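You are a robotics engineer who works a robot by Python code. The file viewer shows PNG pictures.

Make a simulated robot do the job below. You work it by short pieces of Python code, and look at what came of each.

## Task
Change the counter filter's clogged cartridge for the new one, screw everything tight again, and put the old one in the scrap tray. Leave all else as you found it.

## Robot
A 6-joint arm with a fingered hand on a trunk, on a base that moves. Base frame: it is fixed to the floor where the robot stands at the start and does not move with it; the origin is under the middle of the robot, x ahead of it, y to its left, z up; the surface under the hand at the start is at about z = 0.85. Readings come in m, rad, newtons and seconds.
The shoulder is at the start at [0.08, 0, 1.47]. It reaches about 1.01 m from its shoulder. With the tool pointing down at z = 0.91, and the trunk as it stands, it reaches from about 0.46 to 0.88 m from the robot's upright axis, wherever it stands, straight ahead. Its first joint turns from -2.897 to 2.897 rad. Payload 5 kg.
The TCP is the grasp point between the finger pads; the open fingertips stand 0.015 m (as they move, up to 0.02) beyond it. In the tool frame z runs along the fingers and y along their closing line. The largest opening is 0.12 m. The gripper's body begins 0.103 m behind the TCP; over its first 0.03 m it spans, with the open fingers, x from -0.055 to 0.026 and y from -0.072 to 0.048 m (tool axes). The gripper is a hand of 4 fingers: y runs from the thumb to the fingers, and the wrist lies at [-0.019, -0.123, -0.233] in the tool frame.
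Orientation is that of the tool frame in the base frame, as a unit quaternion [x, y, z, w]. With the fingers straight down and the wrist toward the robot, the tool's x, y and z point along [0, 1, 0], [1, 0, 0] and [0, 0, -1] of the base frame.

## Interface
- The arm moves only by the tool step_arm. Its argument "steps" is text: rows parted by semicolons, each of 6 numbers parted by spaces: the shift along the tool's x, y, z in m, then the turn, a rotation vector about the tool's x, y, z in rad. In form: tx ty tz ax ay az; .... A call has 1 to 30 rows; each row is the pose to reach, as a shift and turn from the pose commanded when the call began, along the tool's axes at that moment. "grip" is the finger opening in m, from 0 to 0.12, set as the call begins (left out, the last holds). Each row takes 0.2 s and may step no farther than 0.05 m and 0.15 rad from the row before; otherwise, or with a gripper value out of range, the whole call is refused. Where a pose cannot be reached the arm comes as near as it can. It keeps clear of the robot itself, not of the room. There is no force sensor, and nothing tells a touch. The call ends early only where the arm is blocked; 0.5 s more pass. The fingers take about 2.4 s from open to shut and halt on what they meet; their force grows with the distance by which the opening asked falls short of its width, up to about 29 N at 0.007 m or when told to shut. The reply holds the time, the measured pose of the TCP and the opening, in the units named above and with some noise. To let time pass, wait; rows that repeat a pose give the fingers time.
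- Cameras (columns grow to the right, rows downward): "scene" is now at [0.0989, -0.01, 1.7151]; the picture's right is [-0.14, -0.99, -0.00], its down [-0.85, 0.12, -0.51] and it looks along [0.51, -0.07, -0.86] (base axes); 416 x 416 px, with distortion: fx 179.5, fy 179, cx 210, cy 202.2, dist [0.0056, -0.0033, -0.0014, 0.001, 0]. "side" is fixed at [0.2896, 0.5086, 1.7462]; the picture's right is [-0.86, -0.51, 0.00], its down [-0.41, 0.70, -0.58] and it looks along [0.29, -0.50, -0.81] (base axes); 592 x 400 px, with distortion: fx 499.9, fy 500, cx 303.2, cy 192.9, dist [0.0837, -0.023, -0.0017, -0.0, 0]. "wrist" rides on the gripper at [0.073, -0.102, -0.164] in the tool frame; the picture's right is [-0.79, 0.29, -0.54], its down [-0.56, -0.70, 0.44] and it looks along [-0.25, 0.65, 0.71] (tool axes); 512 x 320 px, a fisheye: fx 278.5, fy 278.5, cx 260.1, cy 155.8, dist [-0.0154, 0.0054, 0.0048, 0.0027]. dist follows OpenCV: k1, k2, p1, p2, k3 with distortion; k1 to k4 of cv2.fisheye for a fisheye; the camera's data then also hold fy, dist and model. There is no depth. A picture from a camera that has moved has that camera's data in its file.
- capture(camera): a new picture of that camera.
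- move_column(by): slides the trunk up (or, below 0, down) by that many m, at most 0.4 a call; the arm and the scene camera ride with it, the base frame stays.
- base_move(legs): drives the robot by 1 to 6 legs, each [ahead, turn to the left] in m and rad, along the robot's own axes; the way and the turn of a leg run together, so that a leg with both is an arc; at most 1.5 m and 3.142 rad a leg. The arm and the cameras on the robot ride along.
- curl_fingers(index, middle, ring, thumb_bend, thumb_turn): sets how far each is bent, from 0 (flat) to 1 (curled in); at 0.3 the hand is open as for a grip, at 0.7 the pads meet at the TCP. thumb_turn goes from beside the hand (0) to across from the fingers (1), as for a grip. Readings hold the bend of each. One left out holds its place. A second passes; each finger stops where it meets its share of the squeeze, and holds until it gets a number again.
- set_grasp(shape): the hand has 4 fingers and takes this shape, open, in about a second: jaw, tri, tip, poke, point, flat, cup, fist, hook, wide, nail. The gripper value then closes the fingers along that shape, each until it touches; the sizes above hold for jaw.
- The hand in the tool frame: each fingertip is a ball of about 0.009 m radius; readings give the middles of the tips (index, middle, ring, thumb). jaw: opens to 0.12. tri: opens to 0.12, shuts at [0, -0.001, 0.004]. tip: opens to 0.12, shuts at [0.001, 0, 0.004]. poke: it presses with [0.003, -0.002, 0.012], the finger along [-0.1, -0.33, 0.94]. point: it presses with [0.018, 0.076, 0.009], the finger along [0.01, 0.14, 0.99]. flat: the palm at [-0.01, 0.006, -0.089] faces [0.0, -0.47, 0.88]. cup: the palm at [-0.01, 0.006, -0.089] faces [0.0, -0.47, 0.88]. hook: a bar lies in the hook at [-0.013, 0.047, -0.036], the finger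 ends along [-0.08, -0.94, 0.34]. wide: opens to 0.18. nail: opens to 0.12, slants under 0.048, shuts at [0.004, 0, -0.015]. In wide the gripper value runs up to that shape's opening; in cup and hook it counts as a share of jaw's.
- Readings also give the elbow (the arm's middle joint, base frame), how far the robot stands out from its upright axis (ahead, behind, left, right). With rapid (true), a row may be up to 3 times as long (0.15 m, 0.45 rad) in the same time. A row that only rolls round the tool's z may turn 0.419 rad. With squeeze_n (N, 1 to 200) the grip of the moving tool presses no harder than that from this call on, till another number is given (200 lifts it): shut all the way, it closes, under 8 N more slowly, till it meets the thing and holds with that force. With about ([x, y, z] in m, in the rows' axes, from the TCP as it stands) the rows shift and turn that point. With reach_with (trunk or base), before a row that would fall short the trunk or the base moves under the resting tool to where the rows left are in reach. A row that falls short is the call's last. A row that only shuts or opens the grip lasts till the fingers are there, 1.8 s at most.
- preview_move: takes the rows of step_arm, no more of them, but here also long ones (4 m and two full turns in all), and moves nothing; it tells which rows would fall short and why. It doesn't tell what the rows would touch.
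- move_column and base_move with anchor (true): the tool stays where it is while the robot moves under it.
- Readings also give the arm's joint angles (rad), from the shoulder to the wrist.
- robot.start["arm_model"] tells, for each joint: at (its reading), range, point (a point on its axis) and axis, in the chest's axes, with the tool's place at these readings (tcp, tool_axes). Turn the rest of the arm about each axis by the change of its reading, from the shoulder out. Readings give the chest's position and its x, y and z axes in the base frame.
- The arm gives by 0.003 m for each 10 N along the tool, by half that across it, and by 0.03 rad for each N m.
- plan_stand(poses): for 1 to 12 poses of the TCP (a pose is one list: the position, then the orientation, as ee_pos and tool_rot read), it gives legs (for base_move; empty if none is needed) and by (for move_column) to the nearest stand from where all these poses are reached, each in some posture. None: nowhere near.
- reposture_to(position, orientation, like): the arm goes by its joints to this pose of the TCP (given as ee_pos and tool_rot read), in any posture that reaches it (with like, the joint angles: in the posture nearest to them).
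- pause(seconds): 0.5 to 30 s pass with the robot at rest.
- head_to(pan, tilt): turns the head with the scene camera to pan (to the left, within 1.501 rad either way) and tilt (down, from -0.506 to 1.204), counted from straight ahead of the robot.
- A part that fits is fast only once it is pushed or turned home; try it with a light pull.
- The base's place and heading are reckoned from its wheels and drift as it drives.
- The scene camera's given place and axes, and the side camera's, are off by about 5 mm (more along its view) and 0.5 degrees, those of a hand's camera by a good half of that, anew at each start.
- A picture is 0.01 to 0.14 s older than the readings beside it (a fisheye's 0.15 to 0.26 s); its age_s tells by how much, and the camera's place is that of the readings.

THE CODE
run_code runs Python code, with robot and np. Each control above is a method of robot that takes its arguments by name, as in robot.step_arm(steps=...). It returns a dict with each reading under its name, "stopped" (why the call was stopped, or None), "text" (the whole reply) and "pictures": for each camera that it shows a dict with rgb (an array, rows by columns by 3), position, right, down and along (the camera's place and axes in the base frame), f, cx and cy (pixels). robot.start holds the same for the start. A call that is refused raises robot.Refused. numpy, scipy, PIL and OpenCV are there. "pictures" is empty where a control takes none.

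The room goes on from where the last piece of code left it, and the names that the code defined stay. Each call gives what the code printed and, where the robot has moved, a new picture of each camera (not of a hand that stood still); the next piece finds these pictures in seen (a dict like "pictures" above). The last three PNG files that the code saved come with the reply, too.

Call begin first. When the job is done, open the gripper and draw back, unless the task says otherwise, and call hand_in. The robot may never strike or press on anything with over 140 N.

Request:
begin()

```text
The code runs in /workdir/runs/start0.
time_s: 0.0
ee_pos: [0.6129, -0.2159, 1.1328]
tool_rot: [0.707, 0.708, 0.0, 0.0]
opening: 0.1194
shape: jaw
bend: [0.3, 0.3, 0.3, 0.3, 0.97]
fingertips: [[0.008, 0.0671, 0.0045], [-0.0133, 0.0696, 0.0061], [-0.0368, 0.0685, -0.0002], [0.0, -0.0688, 0.0019]]
joint angles: [0.522, 0.49, 0.0, 1.955, 0.318, -1.854, -0.339]
elbow: [0.2784, -0.1116, 1.1311]
trunk travel left (down, up): [-0.749, 0.091]
robot x, y, heading: [0.0004, 0.0001, -0.001]
stands out: [0.705, 0.296, 0.338, 0.338]
chest position: [-0.0001, 0.0007, 1.4695]
chest axes: [[1.0, 0.0, -0.0001], [0.0, 1.0, 0.0001], [0.0001, -0.0001, 1.0]]
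head pan, tilt: [-0.141, 1.033]
at 0 s; pictures: scene, wrist, side
```

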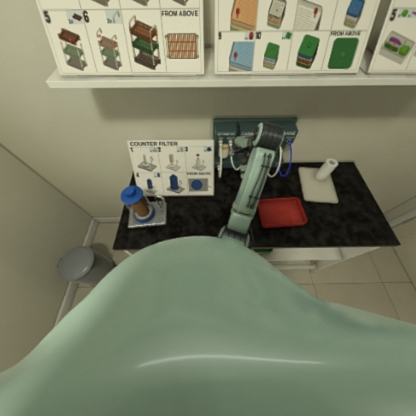

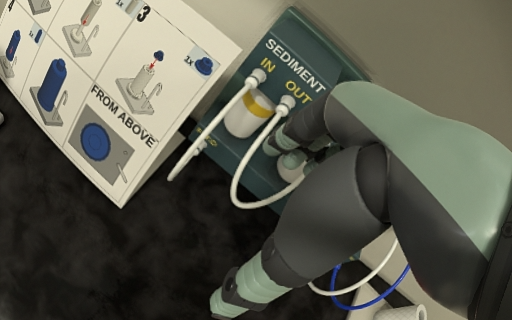

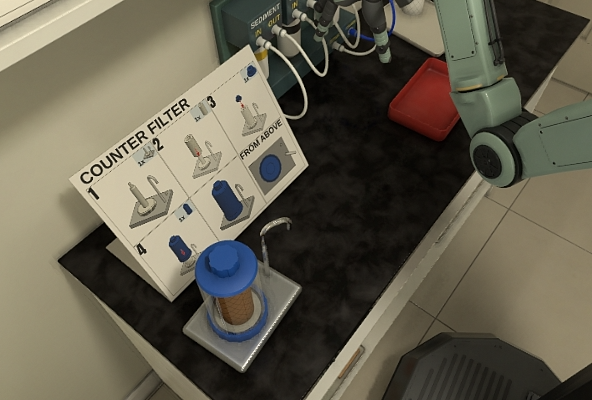

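```python
import cv2, json
from PIL import Image
print(robot.start.keys())
print({k:v for k,v in robot.start.items() if k not in ('pictures',)})
for k,p in robot.start['pictures'].items():
    print(k,{a:b for a,b in p.items() if a!='rgb'})
def save(img,name,box=None,s=3):
    if box: img=img[box[1]:box[3],box[0]:box[2]]
    Image.fromarray(cv2.resize(img,None,fx=s,fy=s,interpolation=cv2.INTER_CUBIC)).save(name)
P=robot.start['pictures']
save(P['side']['rgb'],'a.png',(50,30,330,390),3.5)
save(P['scene']['rgb'],'b.png',(100,100,416,280),4)
save(P['wrist']['rgb'],'c.png',(0,0,300,240),4)
```

```text
dict_keys(['stopped', 'text', 'time_s', 'ee_pos', 'tool_rot', 'opening', 'shape', 'bend', 'fingertips', 'joint angles', 'elbow', 'trunk travel left (down, up)', 'robot x, y, heading', 'stands out', 'chest position', 'chest axes', 'head pan, tilt', 'pictures', 'arm_model'])
{'stopped': None, 'text': 'time_s: 0.0\nee_pos: [0.6129, -0.2159, 1.1328]\ntool_rot: [0.707, 0.708, 0.0, 0.0]\nopening: 0.1194\nshape: jaw\nbend: [0.3, 0.3, 0.3, 0.3, 0.97]\nfingertips: [[0.008, 0.0671, 0.0045], [-0.0133, 0.0696, 0.0061], [-0.0368, 0.0685, -0.0002], [0.0, -0.0688, 0.0019]]\njoint angles: [0.522, 0.49, 0.0, 1.955, 0.318, -1.854, -0.339]\nelbow: [0.2784, -0.1116, 1.1311]\ntrunk travel left (down, up): [-0.749, 0.091]\nrobot x, y, heading: [0.0004, 0.0001, -0.001]\nstands out: [0.705, 0.296, 0.338, 0.338]\nchest position: [-0.0001, 0.0007, 1.4695]\nchest axes: [[1.0, 0.0, -0.0001], [0.0, 1.0, 0.0001], [0.0001, -0.0001, 1.0]]\nhead pan, tilt: [-0.141, 1.033]', 'time_s': 0.0, 'ee_pos': [0.6129, -0.2159, 1.1328], 'tool_rot': [0.707, 0.708, 0.0, 0.0], 'opening': 0.1194, 'shape': 'jaw', 'bend': [0.3, 0.3, 0.3, 0.3, 0.97], 'fingertips': [[0.008, 0.0671, 0.0045], [-0.0133, 0.0696, 0.0061], [-0.0368, 0.0685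, -0.0002], [0.0, -0.0688, 0.0019]], 'joint angles': [0.522, 0.49, 0.0, 1.955, 0.318, -1.854, -0.339], 'elbow': [0.2784, -0.1116, 1.1311], 'trunk travel left (down, up)': [-0.749, 0.091], 'robot x, y, heading': [0.0004, 0.0001, -0.001], 'stands out': [0.705, 0.296, 0.338, 0.338], 'chest position': [-0.0001, 0.0007, 1.4695], 'chest axes': [[1.0, 0.0, -0.0001], [0.0, 1.0, 0.0001], [0.0001, -0.0001, 1.0]], 'head pan, tilt': [-0.141, 1.033], 'arm_model': {'at': [0.52238, 0.49114, 0.0, 1.95512, 0.31782, -1.85371, -0.33929], 'range': [[-2.86234, 2.86234], [-1.15192, 2.16421], [0.0, 0.0], [0.03491, 2.56563], [-2.86234, 2.86234], [-2.00713, 2.00713], [-3.00197, 3.00197]], 'point': [[0.0799, 0.0001, 0.1051], [0.0799, 0.0001, 0.0001], [0.1298, -0.0286, -0.1076], [0.2759, -0.1127, -0.3406], [0.362, -0.1623, -0.2819], [0.4903, -0.2362, -0.1044], [0.5325, -0.2362, -0.1604]], 'axis': [[0.0001, -0.0001, -1.0], [-0.4989, -0.8667, 0.0], [0.0, 0.0, 0.0], [-0.4989, -0.8667, 0.0], [0.5552, -0.3196, 0.7679], [-0.266, -0.943, -0.2001], [0.6018, -0.0002, -0.7987]], 'slides': [False, False, False, False, False, False, False], 'tcp': [0.6132, -0.2168, -0.3375], 'tool_axes': [[0.0001, 1.0, -0.0002], [1.0, -0.0001, 0.0], [0.0, -0.0002, -1.0]]}}
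scene {'position': array([ 0.0989, -0.01  ,  1.7151]), 'right': array([-1.406e-01, -9.901e-01, -1.000e-04]), 'down': array([-0.8503,  0.1208, -0.5122]), 'along': array([ 0.5072, -0.072 , -0.8588]), 'f': 179.5, 'cx': 210.0, 'cy': 202.2, 'fy': 179.0, 'dist': array([ 0.0056, -0.0033, -0.0014,  0.001 ,  0.    ]), 'model': 'radial', 'age_s': 0.043}
wrist {'position': array([ 0.5113, -0.1429,  1.2957]), 'right': array([ 0.2884, -0.7896,  0.5415]), 'down': array([-0.7011, -0.5593, -0.4423]), 'along': array([ 0.6522, -0.2521, -0.715 ]), 'f': 278.5, 'cx': 260.1, 'cy': 155.8, 'fy': 278.5, 'dist': array([-0.0154,  0.0054,  0.0048,  0.0027]), 'model': 'fisheye', 'age_s': 0.172}
side {'position': array([0.2896, 0.5086, 1.7462]), 'right': array([-0.8628, -0.5055,  0.    ]), 'down': array([-0.4112,  0.7017, -0.5818]), 'along': array([ 0.2941, -0.502 , -0.8133]), 'f': 499.9, 'cx': 303.2, 'cy': 192.9, 'fy': 500.0, 'dist': array([ 0.0837, -0.023 , -0.0017, -0.    ,  0.    ]), 'model': 'radial', 'age_s': 0.041}
at 0 s; pictures: a.png, b.png, c.png
```

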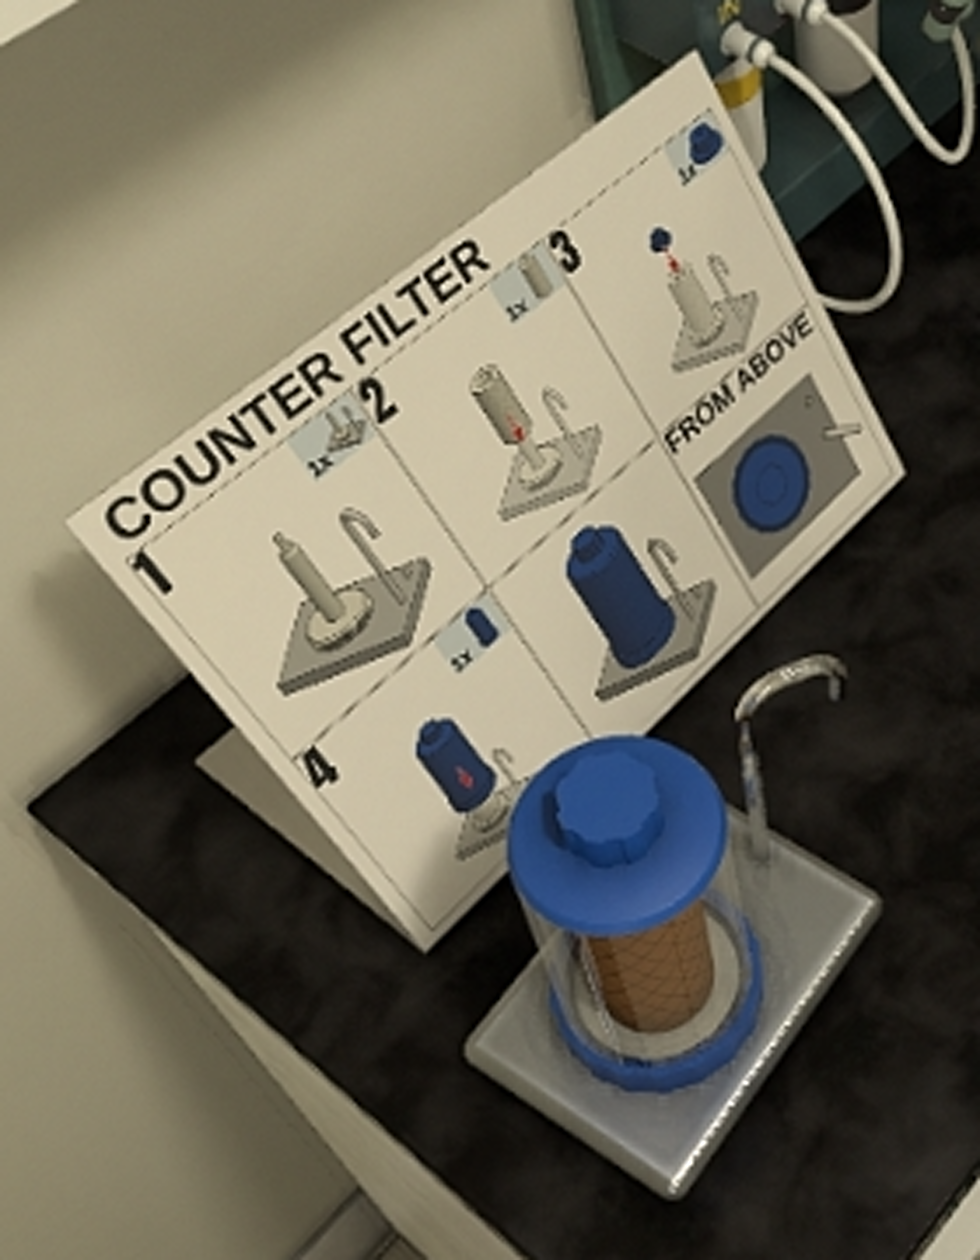

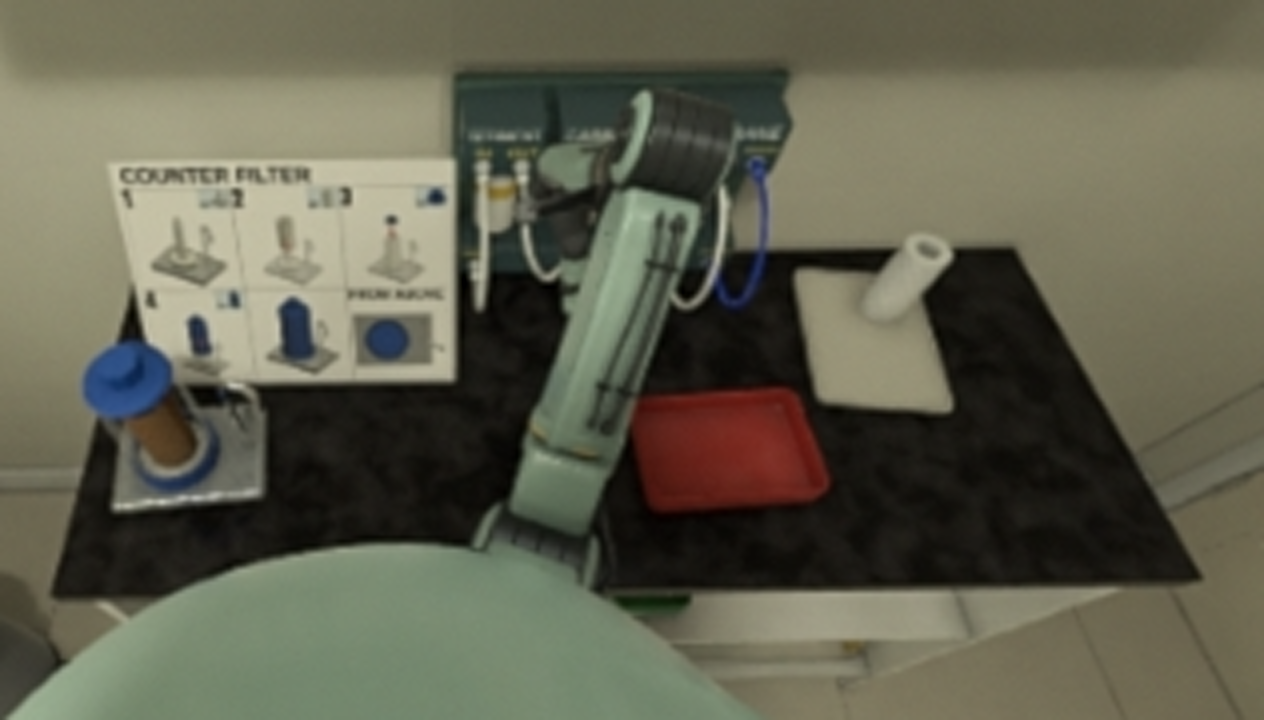

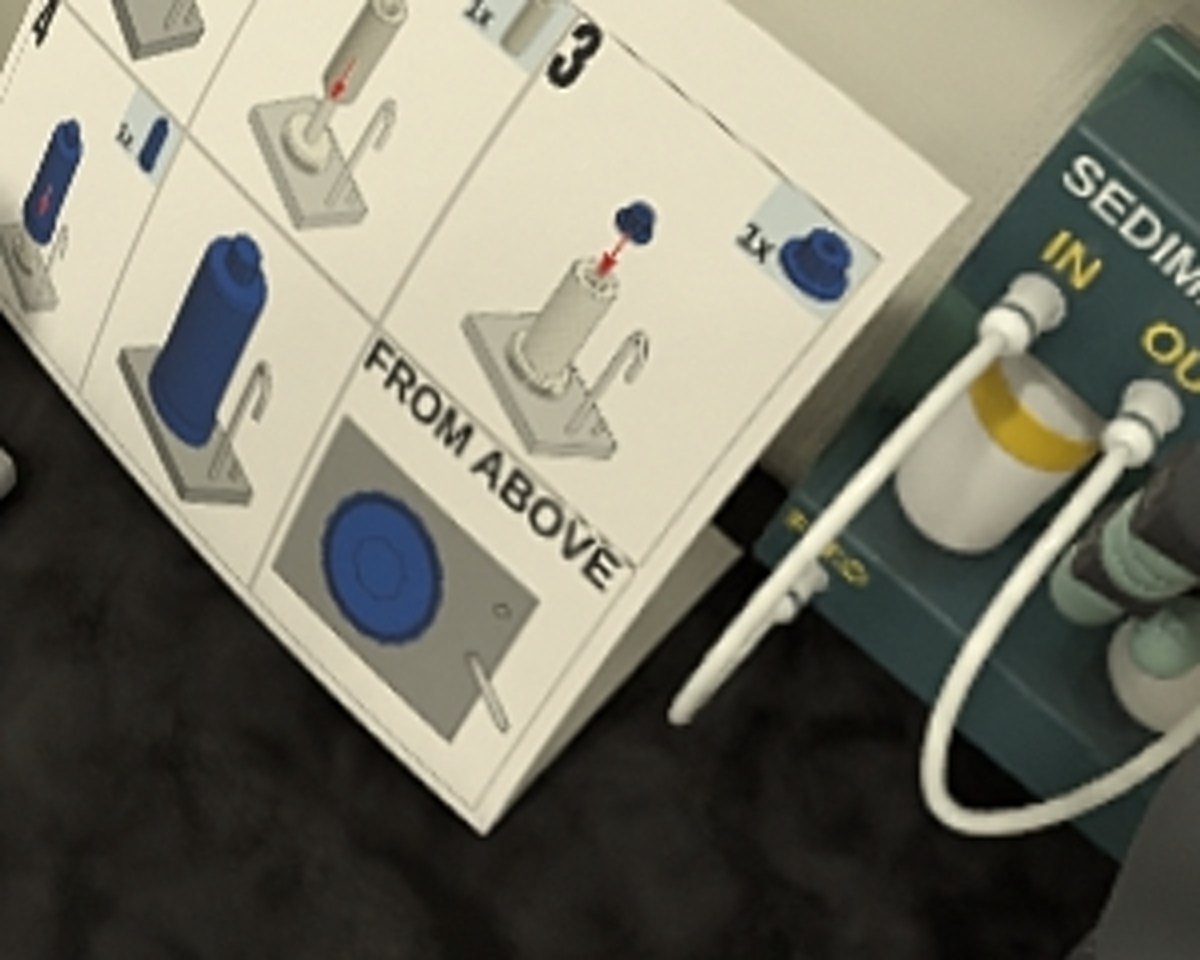

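```python
from scipy.spatial.transform import Rotation as Rot
from scipy.optimize import least_squares
np.set_printoptions(precision=4,suppress=True,linewidth=150)
def Kof(p): return np.array([[p['f'],0,p['cx']],[0,p['fy'],p['cy']],[0,0,1.]])
def Rof(p):
    M=np.array([p['right'],p['down'],p['along']]).T
    u,_,v=np.linalg.svd(M); return u@v
def ray(p,uv):
    pt=np.array([[uv]],float)
    if p['model']=='fisheye': n=cv2.fisheye.undistortPoints(pt,Kof(p),np.array(p['dist'],float))[0,0]
    else: n=cv2.undistortPoints(pt,Kof(p),np.array(p['dist'],float))[0,0]
    d=Rof(p)@np.array([n[0],n[1],1]); return np.array(p['position']),d/np.linalg.norm(d)
def proj(p,X):
    X=np.atleast_2d(np.array(X,float)); C=(X-p['position'])@Rof(p)
    if p['model']=='fisheye':
        r=np.hypot(C[:,0],C[:,1]); th=np.arctan2(r,C[:,2]); k=p['dist']
        td=th*(1+k[0]*th**2+k[1]*th**4+k[2]*th**6+k[3]*th**8)
        return np.c_[p['f']*td*C[:,0]/np.maximum(r,1e-9)+p['cx'],p['fy']*td*C[:,1]/np.maximum(r,1e-9)+p['cy']]
    return cv2.projectPoints(C.reshape(-1,1,3),np.zeros(3),np.zeros(3),Kof(p),np.array(p['dist'],float))[0][:,0]
def onz(p,uv,z):
    o,d=ray(p,uv); return o+d*(z-o[2])/d[2]
def tri(*obs):
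    A=np.zeros((3,3));b=np.zeros(3);R=[ray(p,uv) for p,uv in obs]
    for o,d in R:
        M=np.eye(3)-np.outer(d,d);A+=M;b+=M@o
    X=np.linalg.solve(A,b)
    return X,[round(float(np.linalg.norm(np.cross(X-o,d))),4) for o,d in R]
sc,sd,wr=P['scene'],P['side'],P['wrist']
def sdp(x,y): return (50+(x+.5)/3.5-.5,30+(y+.5)/3.5-.5)
def scp(x,y): return (100+(x+.5)/4-.5,100+(y+.5)/4-.5)
print('knob',tri((sd,sdp(607,800)),(sc,scp(122,362))))
print('card TL',tri((sd,sdp(66,521)),(sc,scp(108,163))))
print('card TR',tri((sd,sdp(697,50)),(sc,scp(455,159)),(wr,(970/4,198/4))))
print('card BR',tri((sd,sdp(905,474)),(sc,scp(456,380)),(wr,(484/4,833/4))))
print('plate FL',tri((sd,sdp(677,1195)),(sc,scp(113,510))))
print('plate FR',tri((sd,sdp(880,903)),(sc,scp(265,496))))
for n,u in dict(FL=(52,596),FR=(1200,578),BR=(1016,248),tray1=(650,510),tray2=(828,495),tray3=(795,390),cart=(882,305),cloth1=(795,270),cloth2=(952,412),cloth3=(818,403)).items(): print(n,onz(sc,scp(*u),0.85))
save(P['scene']['rgb'],'a.png',(0,0,416,300),3)
save(P['side']['rgb'],'b.png',(300,0,592,200),4)
```

```text
knob (array([0.5715, 0.2638, 1.0897]), [0.0025, 0.0025])
card TL (array([0.8347, 0.2854, 1.1322]), [0.0022, 0.0022])
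card TR (array([ 0.7894, -0.13  ,  1.123 ]), [0.0046, 0.0076, 0.0052])
card BR (array([ 0.645 , -0.1121,  0.8612]), [0.0056, 0.0053, 0.0039])
plate FL (array([0.5022, 0.3448, 0.8863]), [0.0001, 0.0001])
plate FR (array([0.4993, 0.1607, 0.8735]), [0.0018, 0.0018])
FL [0.4151 0.4234 0.85  ]
FR [ 0.2398 -0.9682  0.85  ]
BR [ 0.7809 -1.0418  0.85  ]
tray1 [ 0.4225 -0.3284  0.85  ]
tray2 [ 0.4103 -0.5643  0.85  ]
tray3 [ 0.572  -0.5851  0.85  ]
cart [ 0.7007 -0.7764  0.85  ]
cloth1 [ 0.7873 -0.6726  0.85  ]
cloth2 [ 0.5061 -0.7868  0.85  ]
cloth3 [ 0.5467 -0.6086  0.85  ]
at 0 s; pictures: a.png, b.png
```

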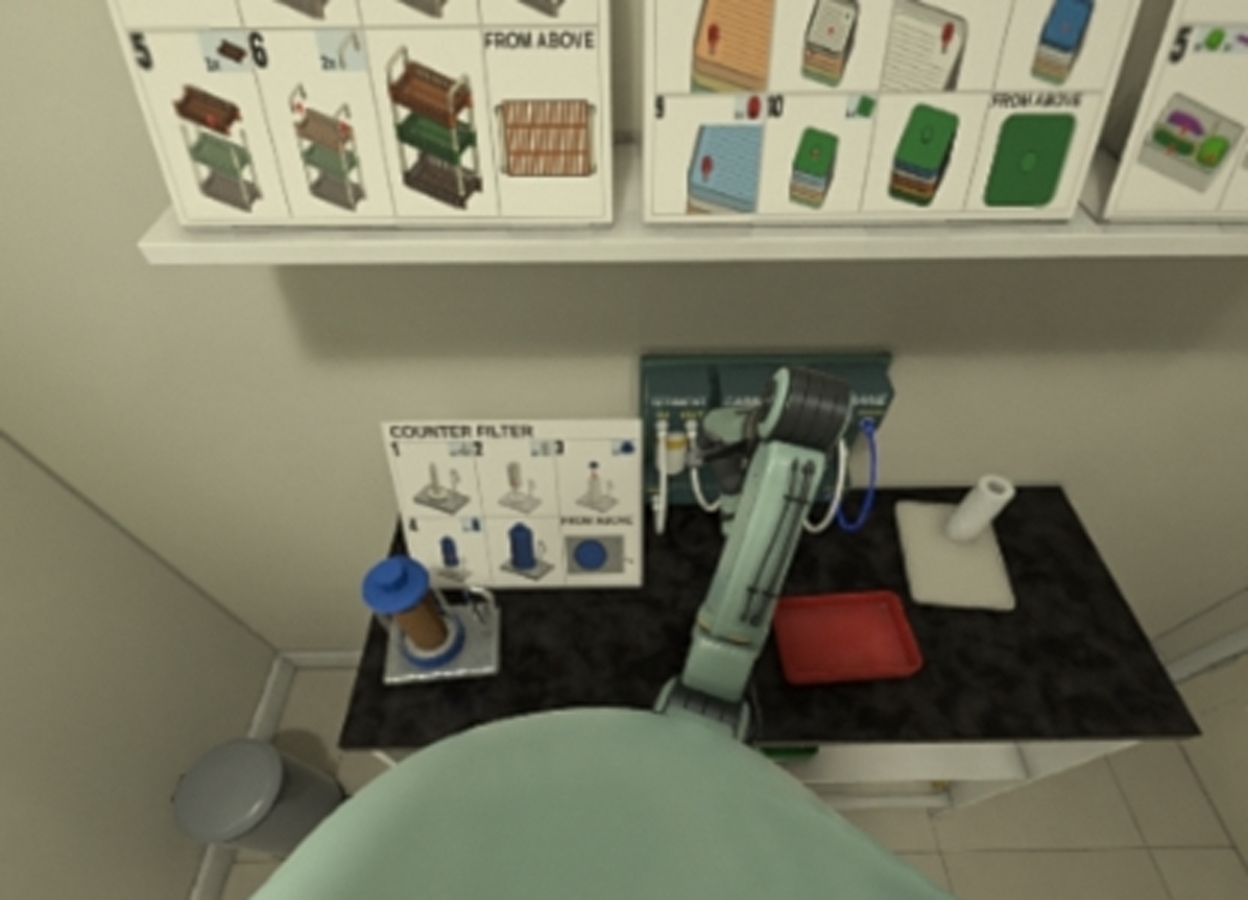

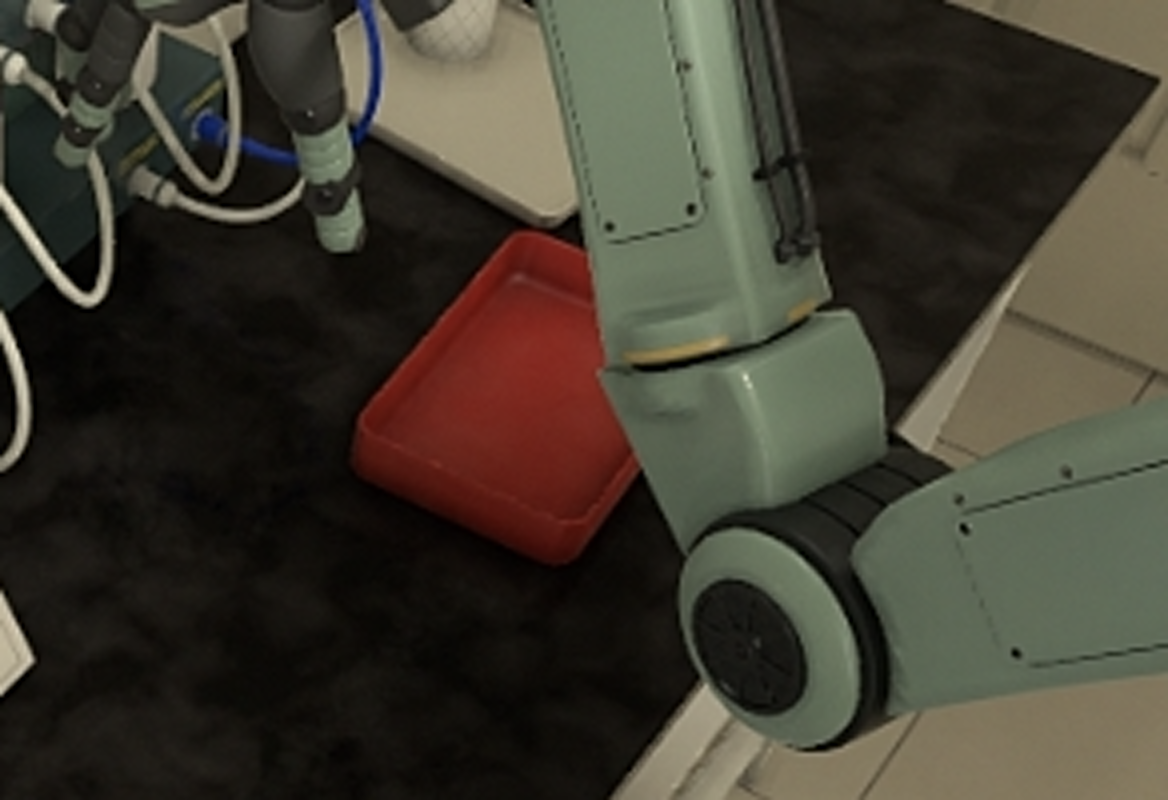

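```python
def plane(p,u1,u2):
    o,a=ray(p,u1);_,b=ray(p,u2);n=np.cross(a,b);return o,n/np.linalg.norm(n)
o,n=plane(sd,(0,69),(124,0))
for u in [(50,87),(150,87),(300,86)]:
    oo,d=ray(sc,u); print('shelf lower front edge',oo+d*((o-oo)@n)/(d@n))
AM=robot.start['arm_model']
q0=np.array(AM['at']);RNG=np.array(AM['range']);PT=np.array(AM['point']);AX=np.array(AM['axis'])
T0=np.eye(4);T0[:3,:3]=np.array(AM['tool_axes']).T;T0[:3,3]=AM['tcp']
def fk(q,pts=False):
    T=np.eye(4);out=[]
    for i in range(7):
        out.append(T[:3,:3]@PT[i]+T[:3,3])
        if i==2: continue
        R=Rot.from_rotvec(AX[i]/np.linalg.norm(AX[i])*(q[i]-q0[i])).as_matrix()
        M=np.eye(4);M[:3,:3]=R;M[:3,3]=PT[i]-R@PT[i];T=T@M
    return (T@T0,np.array(out)) if pts else T@T0
S={'r':robot.start}
def chest(r=None):
    r=r or S['r'];T=np.eye(4);T[:3,:3]=np.array(r['chest axes']).T;T[:3,3]=r['chest position'];return T
IDX=[0,1,3,4,5,6]
def ik(p,R,qi,C=None):
    C=chest() if C is None else C
    def f(x):
        q=np.zeros(7);q[IDX]=x;T=C@fk(q)
        return np.r_[T[:3,3]-p,0.3*Rot.from_matrix(T[:3,:3]@R.T).as_rotvec()]
    s=least_squares(f,np.clip(np.array(qi)[IDX],RNG[IDX,0]+1e-4,RNG[IDX,1]-1e-4),bounds=(RNG[IDX,0],RNG[IDX,1]))
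    q=np.zeros(7);q[IDX]=s.x;return q,np.linalg.norm(s.fun)
RD=np.array([[0,1,0],[1,0,0],[0,0,-1.]]).T
def Rz(a): return Rot.from_euler('z',a,degrees=True).as_matrix()
def down(yaw): return Rz(yaw)@RD
for z in (1.08,1.3):
  for sgn in (1,-1):
    q=q0.copy()
    for yaw in range(0,sgn*200,sgn*20):
        q,e=ik(np.array([0.5715,0.2638,z]),down(yaw),q)
        T,pts=fk(q,True); print(z,yaw,q[IDX].round(2),round(e,4),'elbow',(pts[3]+chest()[:3,3]).round(2),'wrist',(pts[5]+chest()[:3,3]).round(2))
```

```text
shelf lower front edge [0.6875 0.3563 1.4498]
shelf lower front edge [0.6307 0.0776 1.4583]
shelf lower front edge [ 0.5457 -0.3015  1.4755]
1.08 0 [-0.58  0.35  2.01 -0.35 -1.78  0.41] 0.0 elbow [0.23 0.1  1.1 ] wrist [0.45 0.24 1.31]
1.08 20 [-0.49  0.33  2.04 -0.08 -1.73  0.1 ] 0.0 elbow [0.23 0.08 1.1 ] wrist [0.46 0.2  1.31]
1.08 40 [-0.39  0.35  2.01  0.19 -1.73 -0.22] 0.0 elbow [0.24 0.07 1.1 ] wrist [0.49 0.17 1.31]
1.08 60 [-0.32  0.4   1.92  0.42 -1.79 -0.52] 0.0 elbow [0.27 0.06 1.11] wrist [0.53 0.15 1.31]
1.08 80 [-0.28  0.48  1.78  0.61 -1.88 -0.82] 0.0 elbow [0.29 0.06 1.13] wrist [0.57 0.14 1.31]
1.08 100 [-0.27  0.57  1.62  0.72 -2.   -1.1 ] 0.0 elbow [0.32 0.07 1.15] wrist [0.61 0.15 1.31]
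1.08 120 [-0.29  0.65  1.4   0.76 -2.01 -1.43] 0.0392 elbow [0.34 0.08 1.17] wrist [0.65 0.17 1.29]
1.08 140 [-0.33  1.04  0.58  0.61 -2.01 -1.94] 0.0724 elbow [0.43 0.12 1.3 ] wrist [0.75 0.23 1.28]
1.08 160 [-0.37  1.31  0.03  0.43 -1.95 -2.39] 0.054 elbow [0.46 0.15 1.4 ] wrist [0.76 0.27 1.29]
1.08 180 [-0.43  1.32  0.03  0.28 -2.01 -2.67] 0.0419 elbow [0.45 0.17 1.4 ] wrist [0.74 0.31 1.29]
1.08 0 [-0.58  0.35  2.01 -0.35 -1.78  0.41] 0.0 elbow [0.23 0.1  1.1 ] wrist [0.45 0.24 1.31]
1.08 -20 [-0.66  0.4   1.93 -0.57 -1.89  0.71] 0.0 elbow [0.23 0.12 1.11] wrist [0.45 0.29 1.31]
1.08 -40 [-0.7   0.47  1.79 -0.72 -2.01  1.  ] 0.0038 elbow [0.25 0.14 1.12] wrist [0.46 0.33 1.31]
1.08 -60 [-0.71  0.5   1.63 -0.78 -2.01  1.32] 0.0472 elbow [0.25 0.15 1.13] wrist [0.49 0.35 1.28]
1.08 -80 [-0.69  0.59  1.4  -0.76 -2.01  1.68] 0.0936 elbow [0.28 0.16 1.15] wrist [0.53 0.37 1.25]
1.08 -100 [-0.66  1.3   0.03 -0.43 -1.99  2.39] 0.0764 elbow [0.4  0.25 1.4 ] wrist [0.65 0.45 1.28]
1.08 -120 [-0.61  1.3   0.03 -0.28 -2.01  2.69] 0.0579 elbow [0.41 0.23 1.4 ] wrist [0.67 0.42 1.28]
1.08 -140 [-0.55  1.3   0.03 -0.09 -2.01  3.  ] 0.0505 elbow [0.42 0.21 1.4 ] wrist [0.7  0.38 1.28]
1.08 -160 [-0.44  1.31  0.03  0.05 -2.01  3.  ] 0.091 elbow [0.44 0.17 1.4 ] wrist [0.74 0.31 1.28]
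1.08 -180 [-0.33  1.29  0.03  0.19 -2.01  3.  ] 0.1635 elbow [0.46 0.13 1.39] wrist [0.76 0.23 1.27]
1.3 0 [-0.61  0.67  2.11 -0.46 -2.01  0.23] 0.0681 elbow [0.31 0.16 1.17] wrist [0.44 0.25 1.48]
1.3 20 [-0.49  0.66  2.14 -0.1  -2.01  0.06] 0.0635 elbow [0.33 0.13 1.17] wrist [0.46 0.2  1.48]
1.3 40 [-0.37  0.69  2.09  0.27 -2.01 -0.12] 0.0604 elbow [0.35 0.1  1.18] wrist [0.49 0.16 1.48]
1.3 60 [-0.28  0.73  1.99  0.57 -2.01 -0.31] 0.0609 elbow [0.37 0.08 1.19] wrist [0.53 0.13 1.48]
1.3 80 [-0.24  0.77  1.86  0.81 -2.01 -0.54] 0.0706 elbow [0.38 0.07 1.2 ] wrist [0.58 0.12 1.48]
1.3 100 [-0.23  0.82  1.7   0.97 -2.01 -0.79] 0.0936 elbow [0.39 0.07 1.22] wrist [0.62 0.13 1.47]
1.3 120 [-0.24  0.86  1.54  1.06 -2.01 -1.05] 0.1302 elbow [0.4  0.08 1.23] wrist [0.65 0.14 1.46]
1.3 140 [-0.35  1.61  0.03  0.6  -2.01 -1.91] 0.1033 elbow [0.46 0.14 1.52] wrist [0.78 0.26 1.51]
1.3 160 [-0.4   1.6   0.03  0.49 -2.01 -2.19] 0.1166 elbow [0.45 0.16 1.52] wrist [0.77 0.29 1.5 ]
1.3 180 [-0.46  1.58  0.03  0.33 -2.01 -2.52] 0.1408 elbow [0.44 0.18 1.51] wrist [0.75 0.33 1.49]
1.3 0 [-0.61  0.67  2.11 -0.46 -2.01  0.23] 0.0681 elbow [0.31 0.16 1.17] wrist [0.44 0.25 1.48]
1.3 -20 [-0.7   0.69  2.02 -0.76 -2.01  0.44] 0.0781 elbow [0.3  0.19 1.18] wrist [0.44 0.3  1.47]
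1.3 -40 [-0.75  0.71  1.91 -0.97 -2.01  0.67] 0.0993 elbow [0.3  0.2  1.19] wrist [0.44 0.34 1.46]
1.3 -60 [-0.76  0.73  1.79 -1.11 -2.01  0.92] 0.1338 elbow [0.3  0.21 1.19] wrist [0.46 0.36 1.44]
1.3 -80 [-0.75  0.74  1.68 -1.18 -2.01  1.18] 0.1799 elbow [0.3  0.21 1.2 ] wrist [0.49 0.38 1.43]
1.3 -100 [-0.71  0.77  1.55 -1.15 -2.01  1.5 ] 0.2331 elbow [0.32 0.2  1.2 ] wrist [0.52 0.38 1.41]
1.3 -120 [-0.59  1.57  0.03 -0.33 -2.01  2.56] 0.1578 elbow [0.42 0.23 1.51] wrist [0.7  0.42 1.48]
1.3 -140 [-0.55  1.56  0.03 -0.12 -2.01  2.97] 0.1658 elbow [0.43 0.21 1.51] wrist [0.72 0.39 1.48]
1.3 -160 [-0.45  1.57  0.03  0.01 -2.01  3.  ] 0.1847 elbow [0.45 0.18 1.51] wrist [0.75 0.33 1.48]
1.3 -180 [-0.35  1.56  0.03  0.14 -2.01  3.  ] 0.2355 elbow [0.46 0.14 1.5 ] wrist [0.78 0.26 1.47]
at 0 s; pictures: none, as the robot has not moved
```

```python
NW=np.array([0.992,-0.125,0]);NW/=np.linalg.norm(NW)
for dw in (0.905,0.93):
    oo,d=ray(sc,(209,48)); X=oo+d*(dw-NW@oo)/(NW@d); print('shelf back top',X)
    for u in [(47,81),(150,80),(300,79)]:
        Y=onz(sc,u,X[2]); print('  front top',Y,NW@Y)
print(NW@onz(sd,(58,260),0.85),onz(sd,(58,260),0.85))
C=chest().copy();C[2,3]+=0.09
for z in (1.08,1.15,1.2,1.25,1.28):
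  for rad in (0.55,0.63,0.7,0.78):
    ok=[]
    for yaw in range(-120,121,10):
        q,e=ik(np.array([rad,0,z]),down(yaw),[0,.5,0,1.9,yaw/100,-1.8,-yaw/70],C)
        if e<1e-4: ok.append(yaw)
    print(z,rad,(min(ok),max(ok),len(ok)) if ok else None)
```

```text
shelf back top [ 0.8971 -0.1193  1.4438]
  front top [0.7371 0.3838 1.4438] 0.6833475257535084
  front top [0.7002 0.0837 1.4438] 0.6842629571283472
  front top [ 0.6421 -0.3554  1.4438] 0.6815035823234917
shelf back top [ 0.9219 -0.1226  1.4354]
  front top [0.7569 0.396  1.4354] 0.7014692551880817
  front top [0.7189 0.0866 1.4354] 0.7024130940269093
  front top [ 0.659  -0.3662  1.4354] 0.6995680909133072
0.8989797384217613 [0.9491 0.3415 0.85  ]
1.08 0.55 (-70, 70, 15)
1.08 0.63 (-80, 90, 18)
1.08 0.7 (-100, 120, 23)
1.08 0.78 (-90, 80, 18)
1.15 0.55 (-50, 60, 12)
1.15 0.63 (-70, 70, 15)
1.15 0.7 (-80, 90, 18)
1.15 0.78 (-100, 80, 19)
1.2 0.55 (-30, 40, 8)
1.2 0.63 (-50, 60, 12)
1.2 0.7 (-70, 80, 16)
1.2 0.78 (-110, 90, 21)
1.25 0.55 None
1.25 0.63 (-30, 40, 8)
1.25 0.7 (-50, 60, 12)
1.25 0.78 (-80, 90, 18)
1.28 0.55 None
1.28 0.63 None
1.28 0.7 (-40, 50, 10)
1.28 0.78 (-80, 90, 18)
at 0 s; pictures: none, as the robot has not moved
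```

```python
def meas(r=None):
    r=r or S['r'];return np.array(r['ee_pos']),Rot.from_quat(r['tool_rot']).as_matrix()
S['p'],S['R']=meas(); S['R']=RD.copy()
def upd(r,reset=False):
    S['r']=r
    if reset: S['p'],S['R']=meas(r)
    return r
def stat(r=None):
    r=r or S['r'];p,R=meas(r)
    print('t',r['time_s'],'pos',p,'err mm',((p-S['p'])*1000).round(1),'rot err deg',np.degrees(Rot.from_matrix(R@S['R'].T).as_rotvec()).round(2),'open',r['opening'],'q',np.array(r['joint angles'])[IDX].round(2),'stopped',r['stopped'])
def path(poses,**kw):
    r=None
    for i in range(0,len(poses),30):
        ch=poses[i:i+30];p0,R0=S['p'],S['R']
        rows=[np.r_[R0.T@(p-p0),Rot.from_matrix(R0.T@R).as_rotvec()] for p,R in ch]
        r=robot.step_arm(steps='; '.join(' '.join('%.5f'%v for v in w) for w in rows),**kw)
        S['r']=r;S['p'],S['R']=np.array(ch[-1][0],float),ch[-1][1]
        if r['stopped'] or 'short' in r['text']:
            print('!!',r['text']);stat(r);S['p'],S['R']=meas(r);S['fail']=True;return r
    S['fail']=False
    return r
def interp(p0,R0,p,R,v=0.03,w=0.1):
    rv=Rot.from_matrix(R@R0.T).as_rotvec();p=np.array(p,float)
    n=max(1,int(np.ceil(max(np.linalg.norm(p-p0)/v,np.linalg.norm(rv)/w))))
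    return [(p0+(p-p0)*k/n,Rot.from_rotvec(rv*k/n).as_matrix()@R0) for k in range(1,n+1)]
def goto(p=None,R=None,v=0.03,w=0.1,quiet=False,**kw):
    p=S['p'] if p is None else p;R=S['R'] if R is None else R
    r=path(interp(S['p'],S['R'],p,R,v,w),**kw)
    if not quiet: stat(r)
    return r
def rel(d,**kw): return goto(S['p']+np.array(d,float),**kw)
def cap(c):
    r=robot.capture(camera=c);return r['pictures'][c]
def column(by,**kw):
    r=robot.move_column(by=by,**kw);upd(r,True);print(r['text']);return r
column(0.085)
r=goto([0.56,0.05,1.16],down(70))
print(r['text'])
robot.pause(seconds=0.5)
W1=cap('wrist');save(W1['rgb'],'a.png',None,2.5)
```

```text
time_s: 1.6
ee_pos: [0.6147, -0.2174, 1.2163]
tool_rot: [0.707, 0.708, 0.0, 0.0]
opening: 0.1194
shape: jaw
bend: [0.3, 0.3, 0.3, 0.3, 0.97]
fingertips: [[0.008, 0.0671, 0.0045], [-0.0133, 0.0696, 0.0061], [-0.0368, 0.0685, -0.0002], [0.0, -0.0688, 0.0019]]
joint angles: [0.522, 0.49, 0.0, 1.953, 0.318, -1.85, -0.34]
elbow: [0.2748, -0.1117, 1.2123]
trunk travel left (down, up): [-0.834, 0.006]
robot x, y, heading: [0.0004, 0.0001, -0.001]
stands out: [0.706, 0.296, 0.338, 0.338]
chest position: [0.0018, -0.0005, 1.5548]
chest axes: [[1.0, 0.0, -0.0001], [0.0, 1.0, 0.0001], [0.0001, -0.0001, 1.0]]
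head pan, tilt: [-0.141, 1.033]
!! time_s: 4.5
ee_pos: [0.5686, 0.0082, 1.1676]
tool_rot: [0.269, 0.963, 0.003, 0.003]
opening: 0.1194
shape: jaw
bend: [0.3, 0.3, 0.3, 0.3, 0.97]
fingertips: [[0.008, 0.0671, 0.0045], [-0.0133, 0.0696, 0.0061], [-0.0368, 0.0685, -0.0002], [0.0, -0.0688, 0.0019]]
joint angles: [0.236, 0.368, 0.0, 1.977, 0.691, -2.009, -0.855]
elbow: [0.2558, -0.0425, 1.1901]
out of reach, approached as far as the arm can: row 12 (row 12: joint 5 at its end (1 is at the shoulder); short by 0.021 m and 0.105 rad)
joints allow a turn about the tool's z of: [1.92, 0.0]
trunk travel left (down, up): [-0.834, 0.006]
robot x, y, heading: [0.0004, 0.0001, -0.001]
stands out: [0.652, 0.296, 0.338, 0.338]
chest position: [0.0019, -0.0002, 1.5542]
chest axes: [[1.0, 0.0, 0.0], [0.0, 1.0, 0.0005], [0.0, -0.0005, 1.0]]
head pan, tilt: [-0.141, 1.033]
t 4.5 pos [0.5686 0.0082 1.1676] err mm [  8.6 -41.8   7.6] rot err deg [  0.28  -0.4  -11.21] open 0.1194 q [ 0.24  0.37  1.98  0.69 -2.01 -0.86] stopped None
t 4.5 pos [0.5686 0.0082 1.1676] err mm [0. 0. 0.] rot err deg [0. 0. 0.] open 0.1194 q [ 0.24  0.37  1.98  0.69 -2.01 -0.86] stopped None
time_s: 4.5
ee_pos: [0.5686, 0.0082, 1.1676]
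tool_rot: [0.269, 0.963, 0.003, 0.003]
opening: 0.1194
shape: jaw
bend: [0.3, 0.3, 0.3, 0.3, 0.97]
fingertips: [[0.008, 0.0671, 0.0045], [-0.0133, 0.0696, 0.0061], [-0.0368, 0.0685, -0.0002], [0.0, -0.0688, 0.0019]]
joint angles: [0.236, 0.368, 0.0, 1.977, 0.691, -2.009, -0.855]
elbow: [0.2558, -0.0425, 1.1901]
out of reach, approached as far as the arm can: row 12 (row 12: joint 5 at its end (1 is at the shoulder); short by 0.021 m and 0.105 rad)
joints allow a turn about the tool's z of: [1.92, 0.0]
trunk travel left (down, up): [-0.834, 0.006]
robot x, y, heading: [0.0004, 0.0001, -0.001]
stands out: [0.652, 0.296, 0.338, 0.338]
chest position: [0.0019, -0.0002, 1.5542]
chest axes: [[1.0, 0.0, 0.0], [0.0, 1.0, 0.0005], [0.0, -0.0005, 1.0]]
head pan, tilt: [-0.141, 1.033]
at 5 s; pictures: scene, wrist, side, a.png
```

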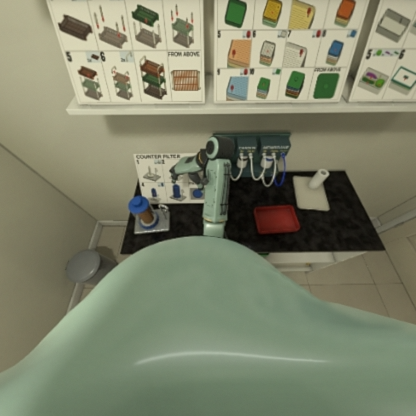

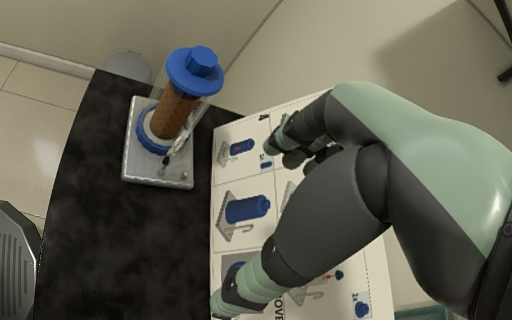

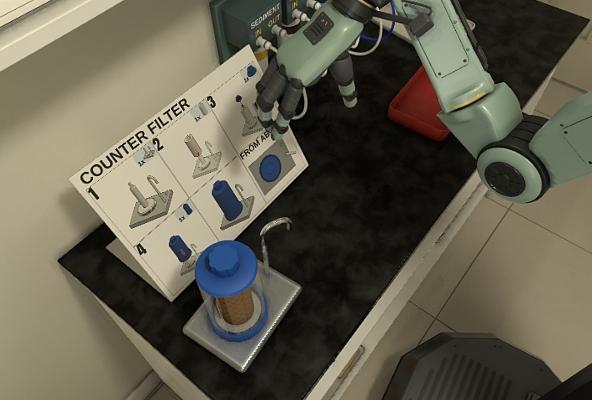

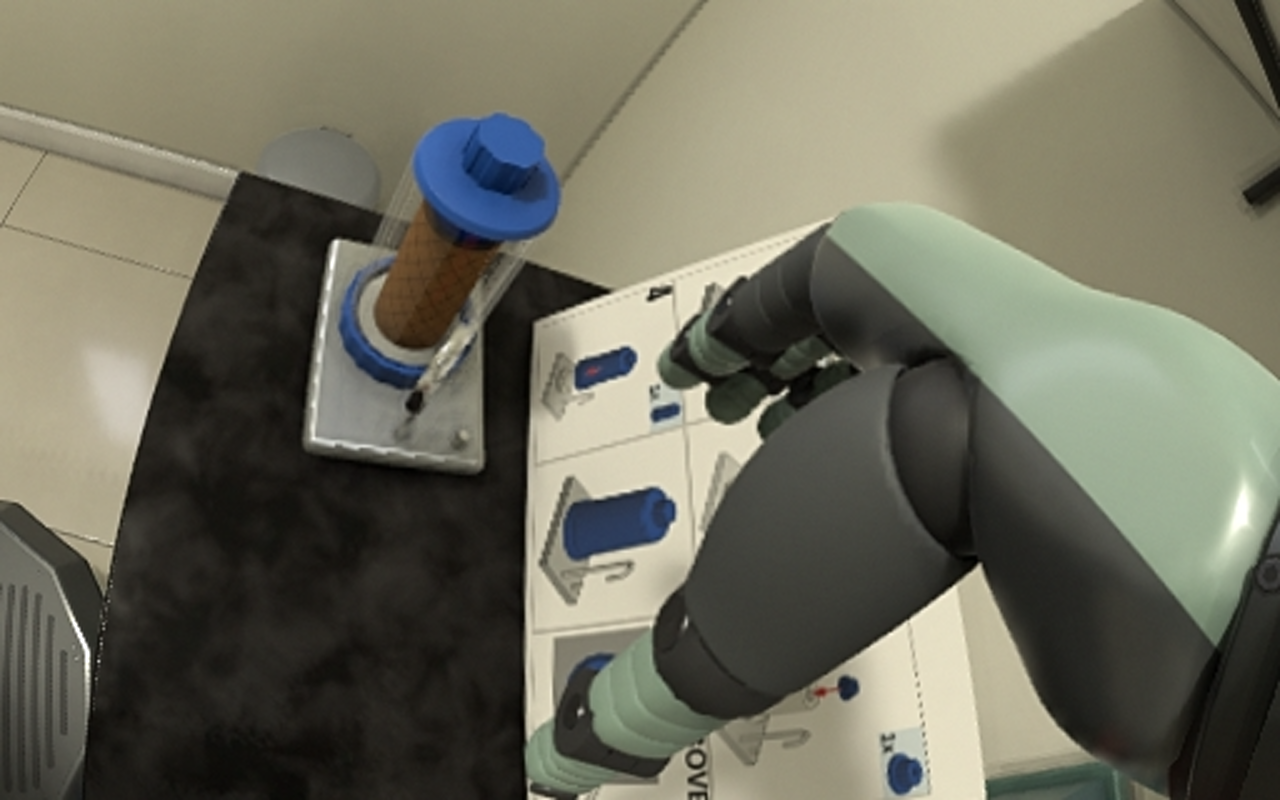

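```python
def check(poses,C=None,verbose=False):
    q=np.array(S['r']['joint angles']);C=chest() if C is None else C;worst=0;mm=9
    for p,R in poses:
        q,e=ik(p,R,q,C);worst=max(worst,e);mm=min(mm,np.min(np.minimum(q-RNG[:,0],RNG[:,1]-q)[IDX]))
    T,pts=fk(q,True)
    if verbose: print('ik err',round(worst,4),'margin',round(mm,3),'q',q[IDX].round(2),'elbow',(C[:3,:3]@pts[3]+C[:3,3]).round(3),'wrist',(C[:3,:3]@pts[5]+C[:3,3]).round(3))
    return worst<1e-3
_path=path
def path(poses,**kw):
    if not check(poses):
        check(poses,verbose=True); raise RuntimeError('not reachable')
    return _path(poses,**kw)
VIEWS=[]
def look(name='a.png',box=None,s=2.5,cam='wrist'):
    upd(robot.pause(seconds=0.5))
    p=cap(cam);p['ee']=meas();
    if cam=='wrist': VIEWS.append(p)
    save(p['rgb'],name,box,s);return p
W1['ee']=meas();VIEWS.append(W1)
goto([0.56,0.06,1.07],down(45))
W2=look('a.png',(60,0,330,230),4.5)
goto([0.60,0.12,1.12],down(45))
W3=look('b.png',(60,0,330,230),4.5)
```

```text
t 6.3 pos [0.5586 0.0631 1.0692] err mm [-1.4  3.1 -0.8] rot err deg [ 0.18  0.42 -0.03] open 0.1194 q [ 0.09  0.15  1.97  0.48 -1.66 -0.72] stopped None
t 7.8 pos [0.5988 0.1225 1.1187] err mm [-1.2  2.5 -1.3] rot err deg [-0.02  0.26  0.08] open 0.1194 q [-0.05  0.29  1.93  0.42 -1.71 -0.57] stopped None
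at 8 s; pictures: scene, wrist, side, a.png, b.png
```

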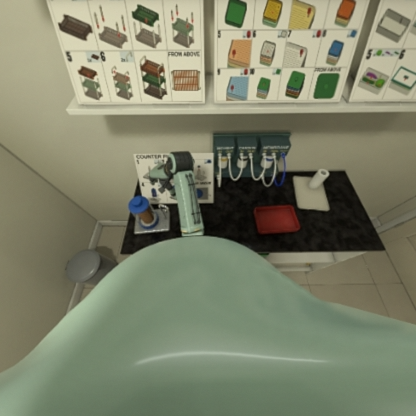

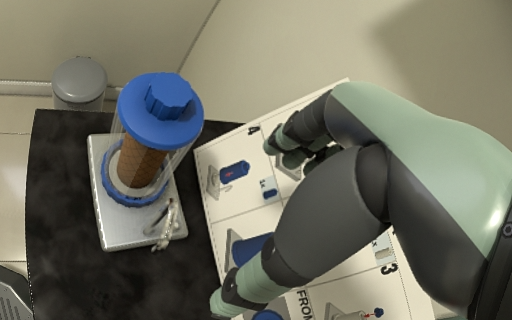

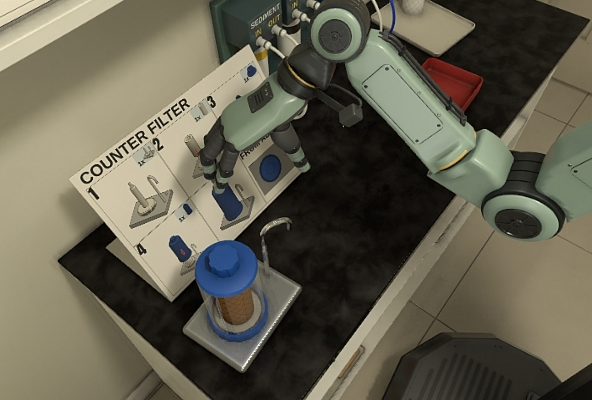

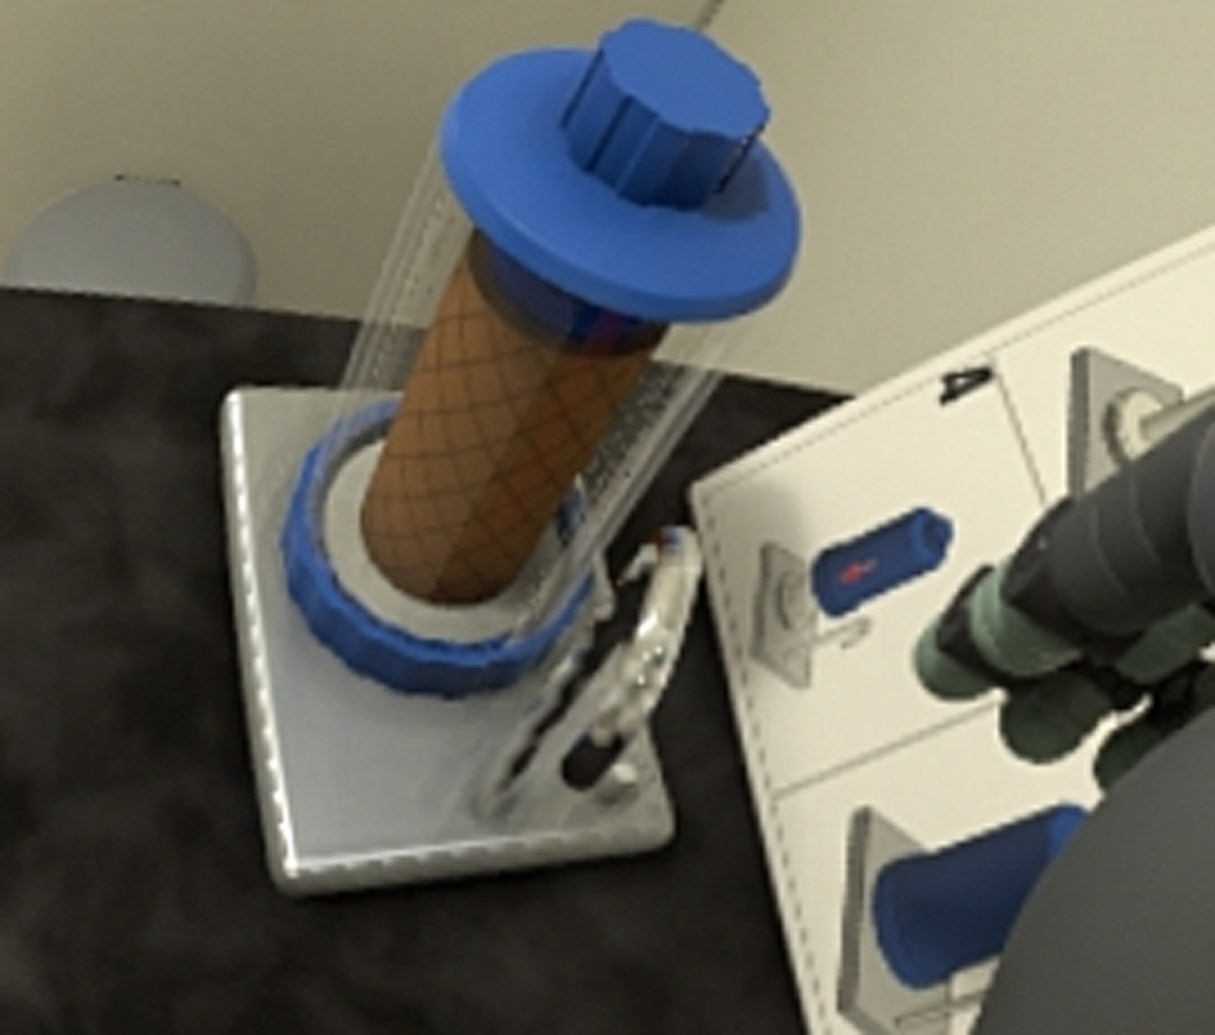

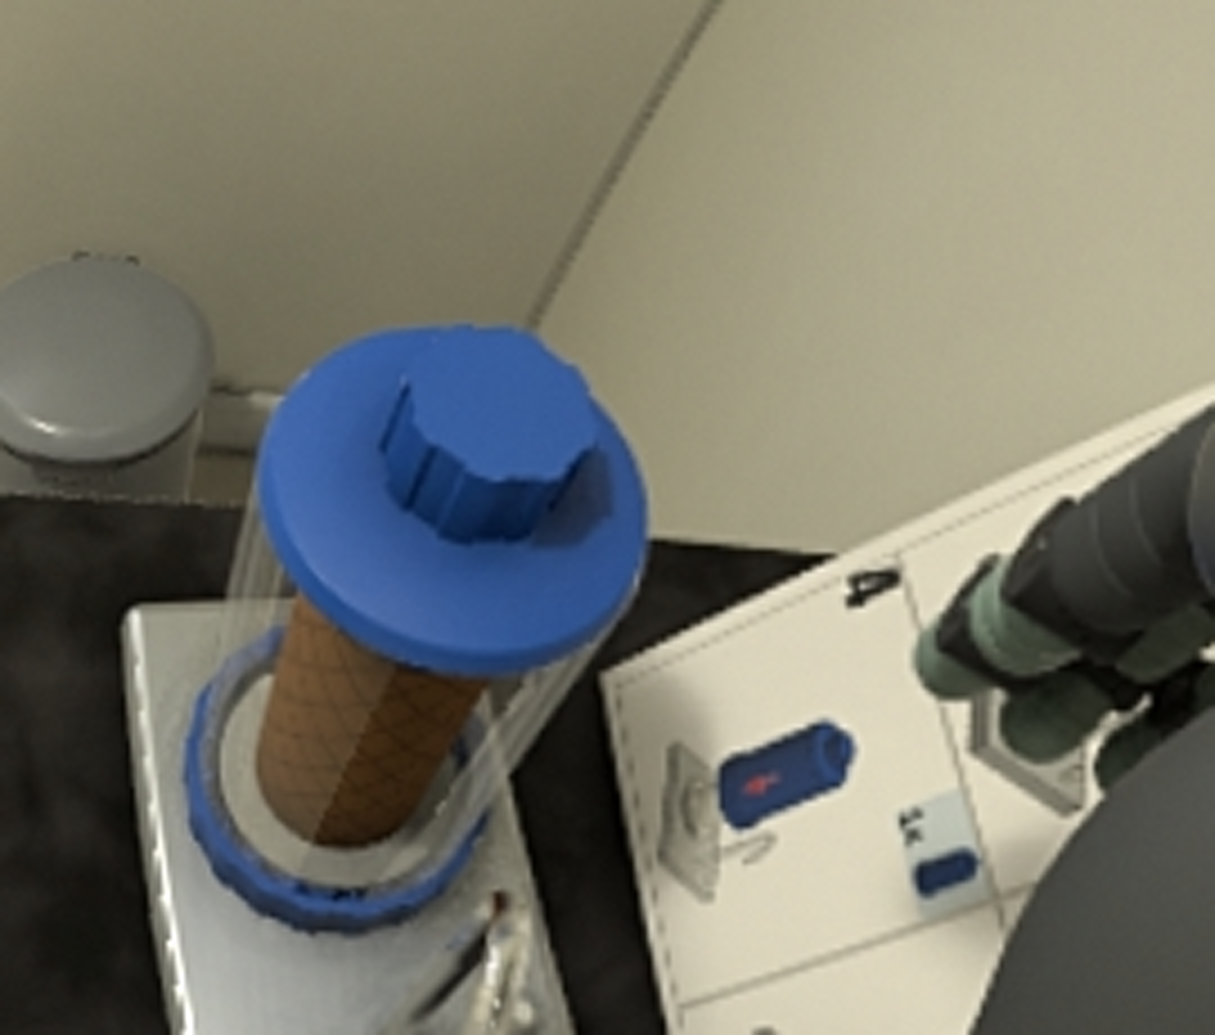

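```python
def sync(n=3):
    ps=[];Rs=[]
    for i in range(n):
        r=robot.pause(seconds=0.5) if i==0 else robot.capture(camera='scene')
        if 'ee_pos' not in r: r=robot.pause(seconds=0.5)
        ps.append(r['ee_pos']);Rs.append(r['tool_rot']);S['r']=r if 'chest position' in r else S['r']
    return np.mean(ps,0),Rot.from_quat(Rs).mean().as_matrix(),np.std(ps,0)
p,R,sg=sync(4);print(p,sg);S['p'],S['R']=p,R
KN=np.array([0.5715,0.2638,1.08])
for i,(yaw,off,z) in enumerate([(75,[-0.08,-0.03,0],1.135),(30,[-0.07,-0.02,0],1.15),(-10,[-0.06,-0.02,0],1.135),(-40,[-0.05,0.0,0],1.135)]):
    R=down(yaw);p=KN+R@np.array(off);p[2]=z
    print(yaw,p,check(interp(S['p'],S['R'],p,R),verbose=True))
```

```text
[0.599  0.1222 1.1187] [0. 0. 0.]
ik err 0.0 margin 0.238 q [-0.16  0.54  1.57  0.59 -1.77 -0.92] elbow [0.32  0.04  1.227] wrist [0.628 0.09  1.368]
75 [0.641  0.2141 1.135 ] True
ik err 0.0 margin 0.308 q [-0.27  0.29  2.04  0.15 -1.7  -0.18] elbow [0.229 0.042 1.177] wrist [0.492 0.115 1.383]
30 [0.5892 0.1932 1.15  ] True
ik err 0.0 margin 0.219 q [-0.56  0.21  2.11 -0.42 -1.79  0.52] elbow [0.183 0.065 1.165] wrist [0.417 0.21  1.368]
-10 [0.5414 0.2082 1.135 ] True
ik err 0.0 margin 0.003 q [-0.69  0.33  1.93 -0.71 -2.    0.99] elbow [0.21  0.107 1.183] wrist [0.433 0.29  1.368]
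-40 [0.5394 0.2255 1.135 ] True
at 10 s; pictures: scene, wrist, side
```

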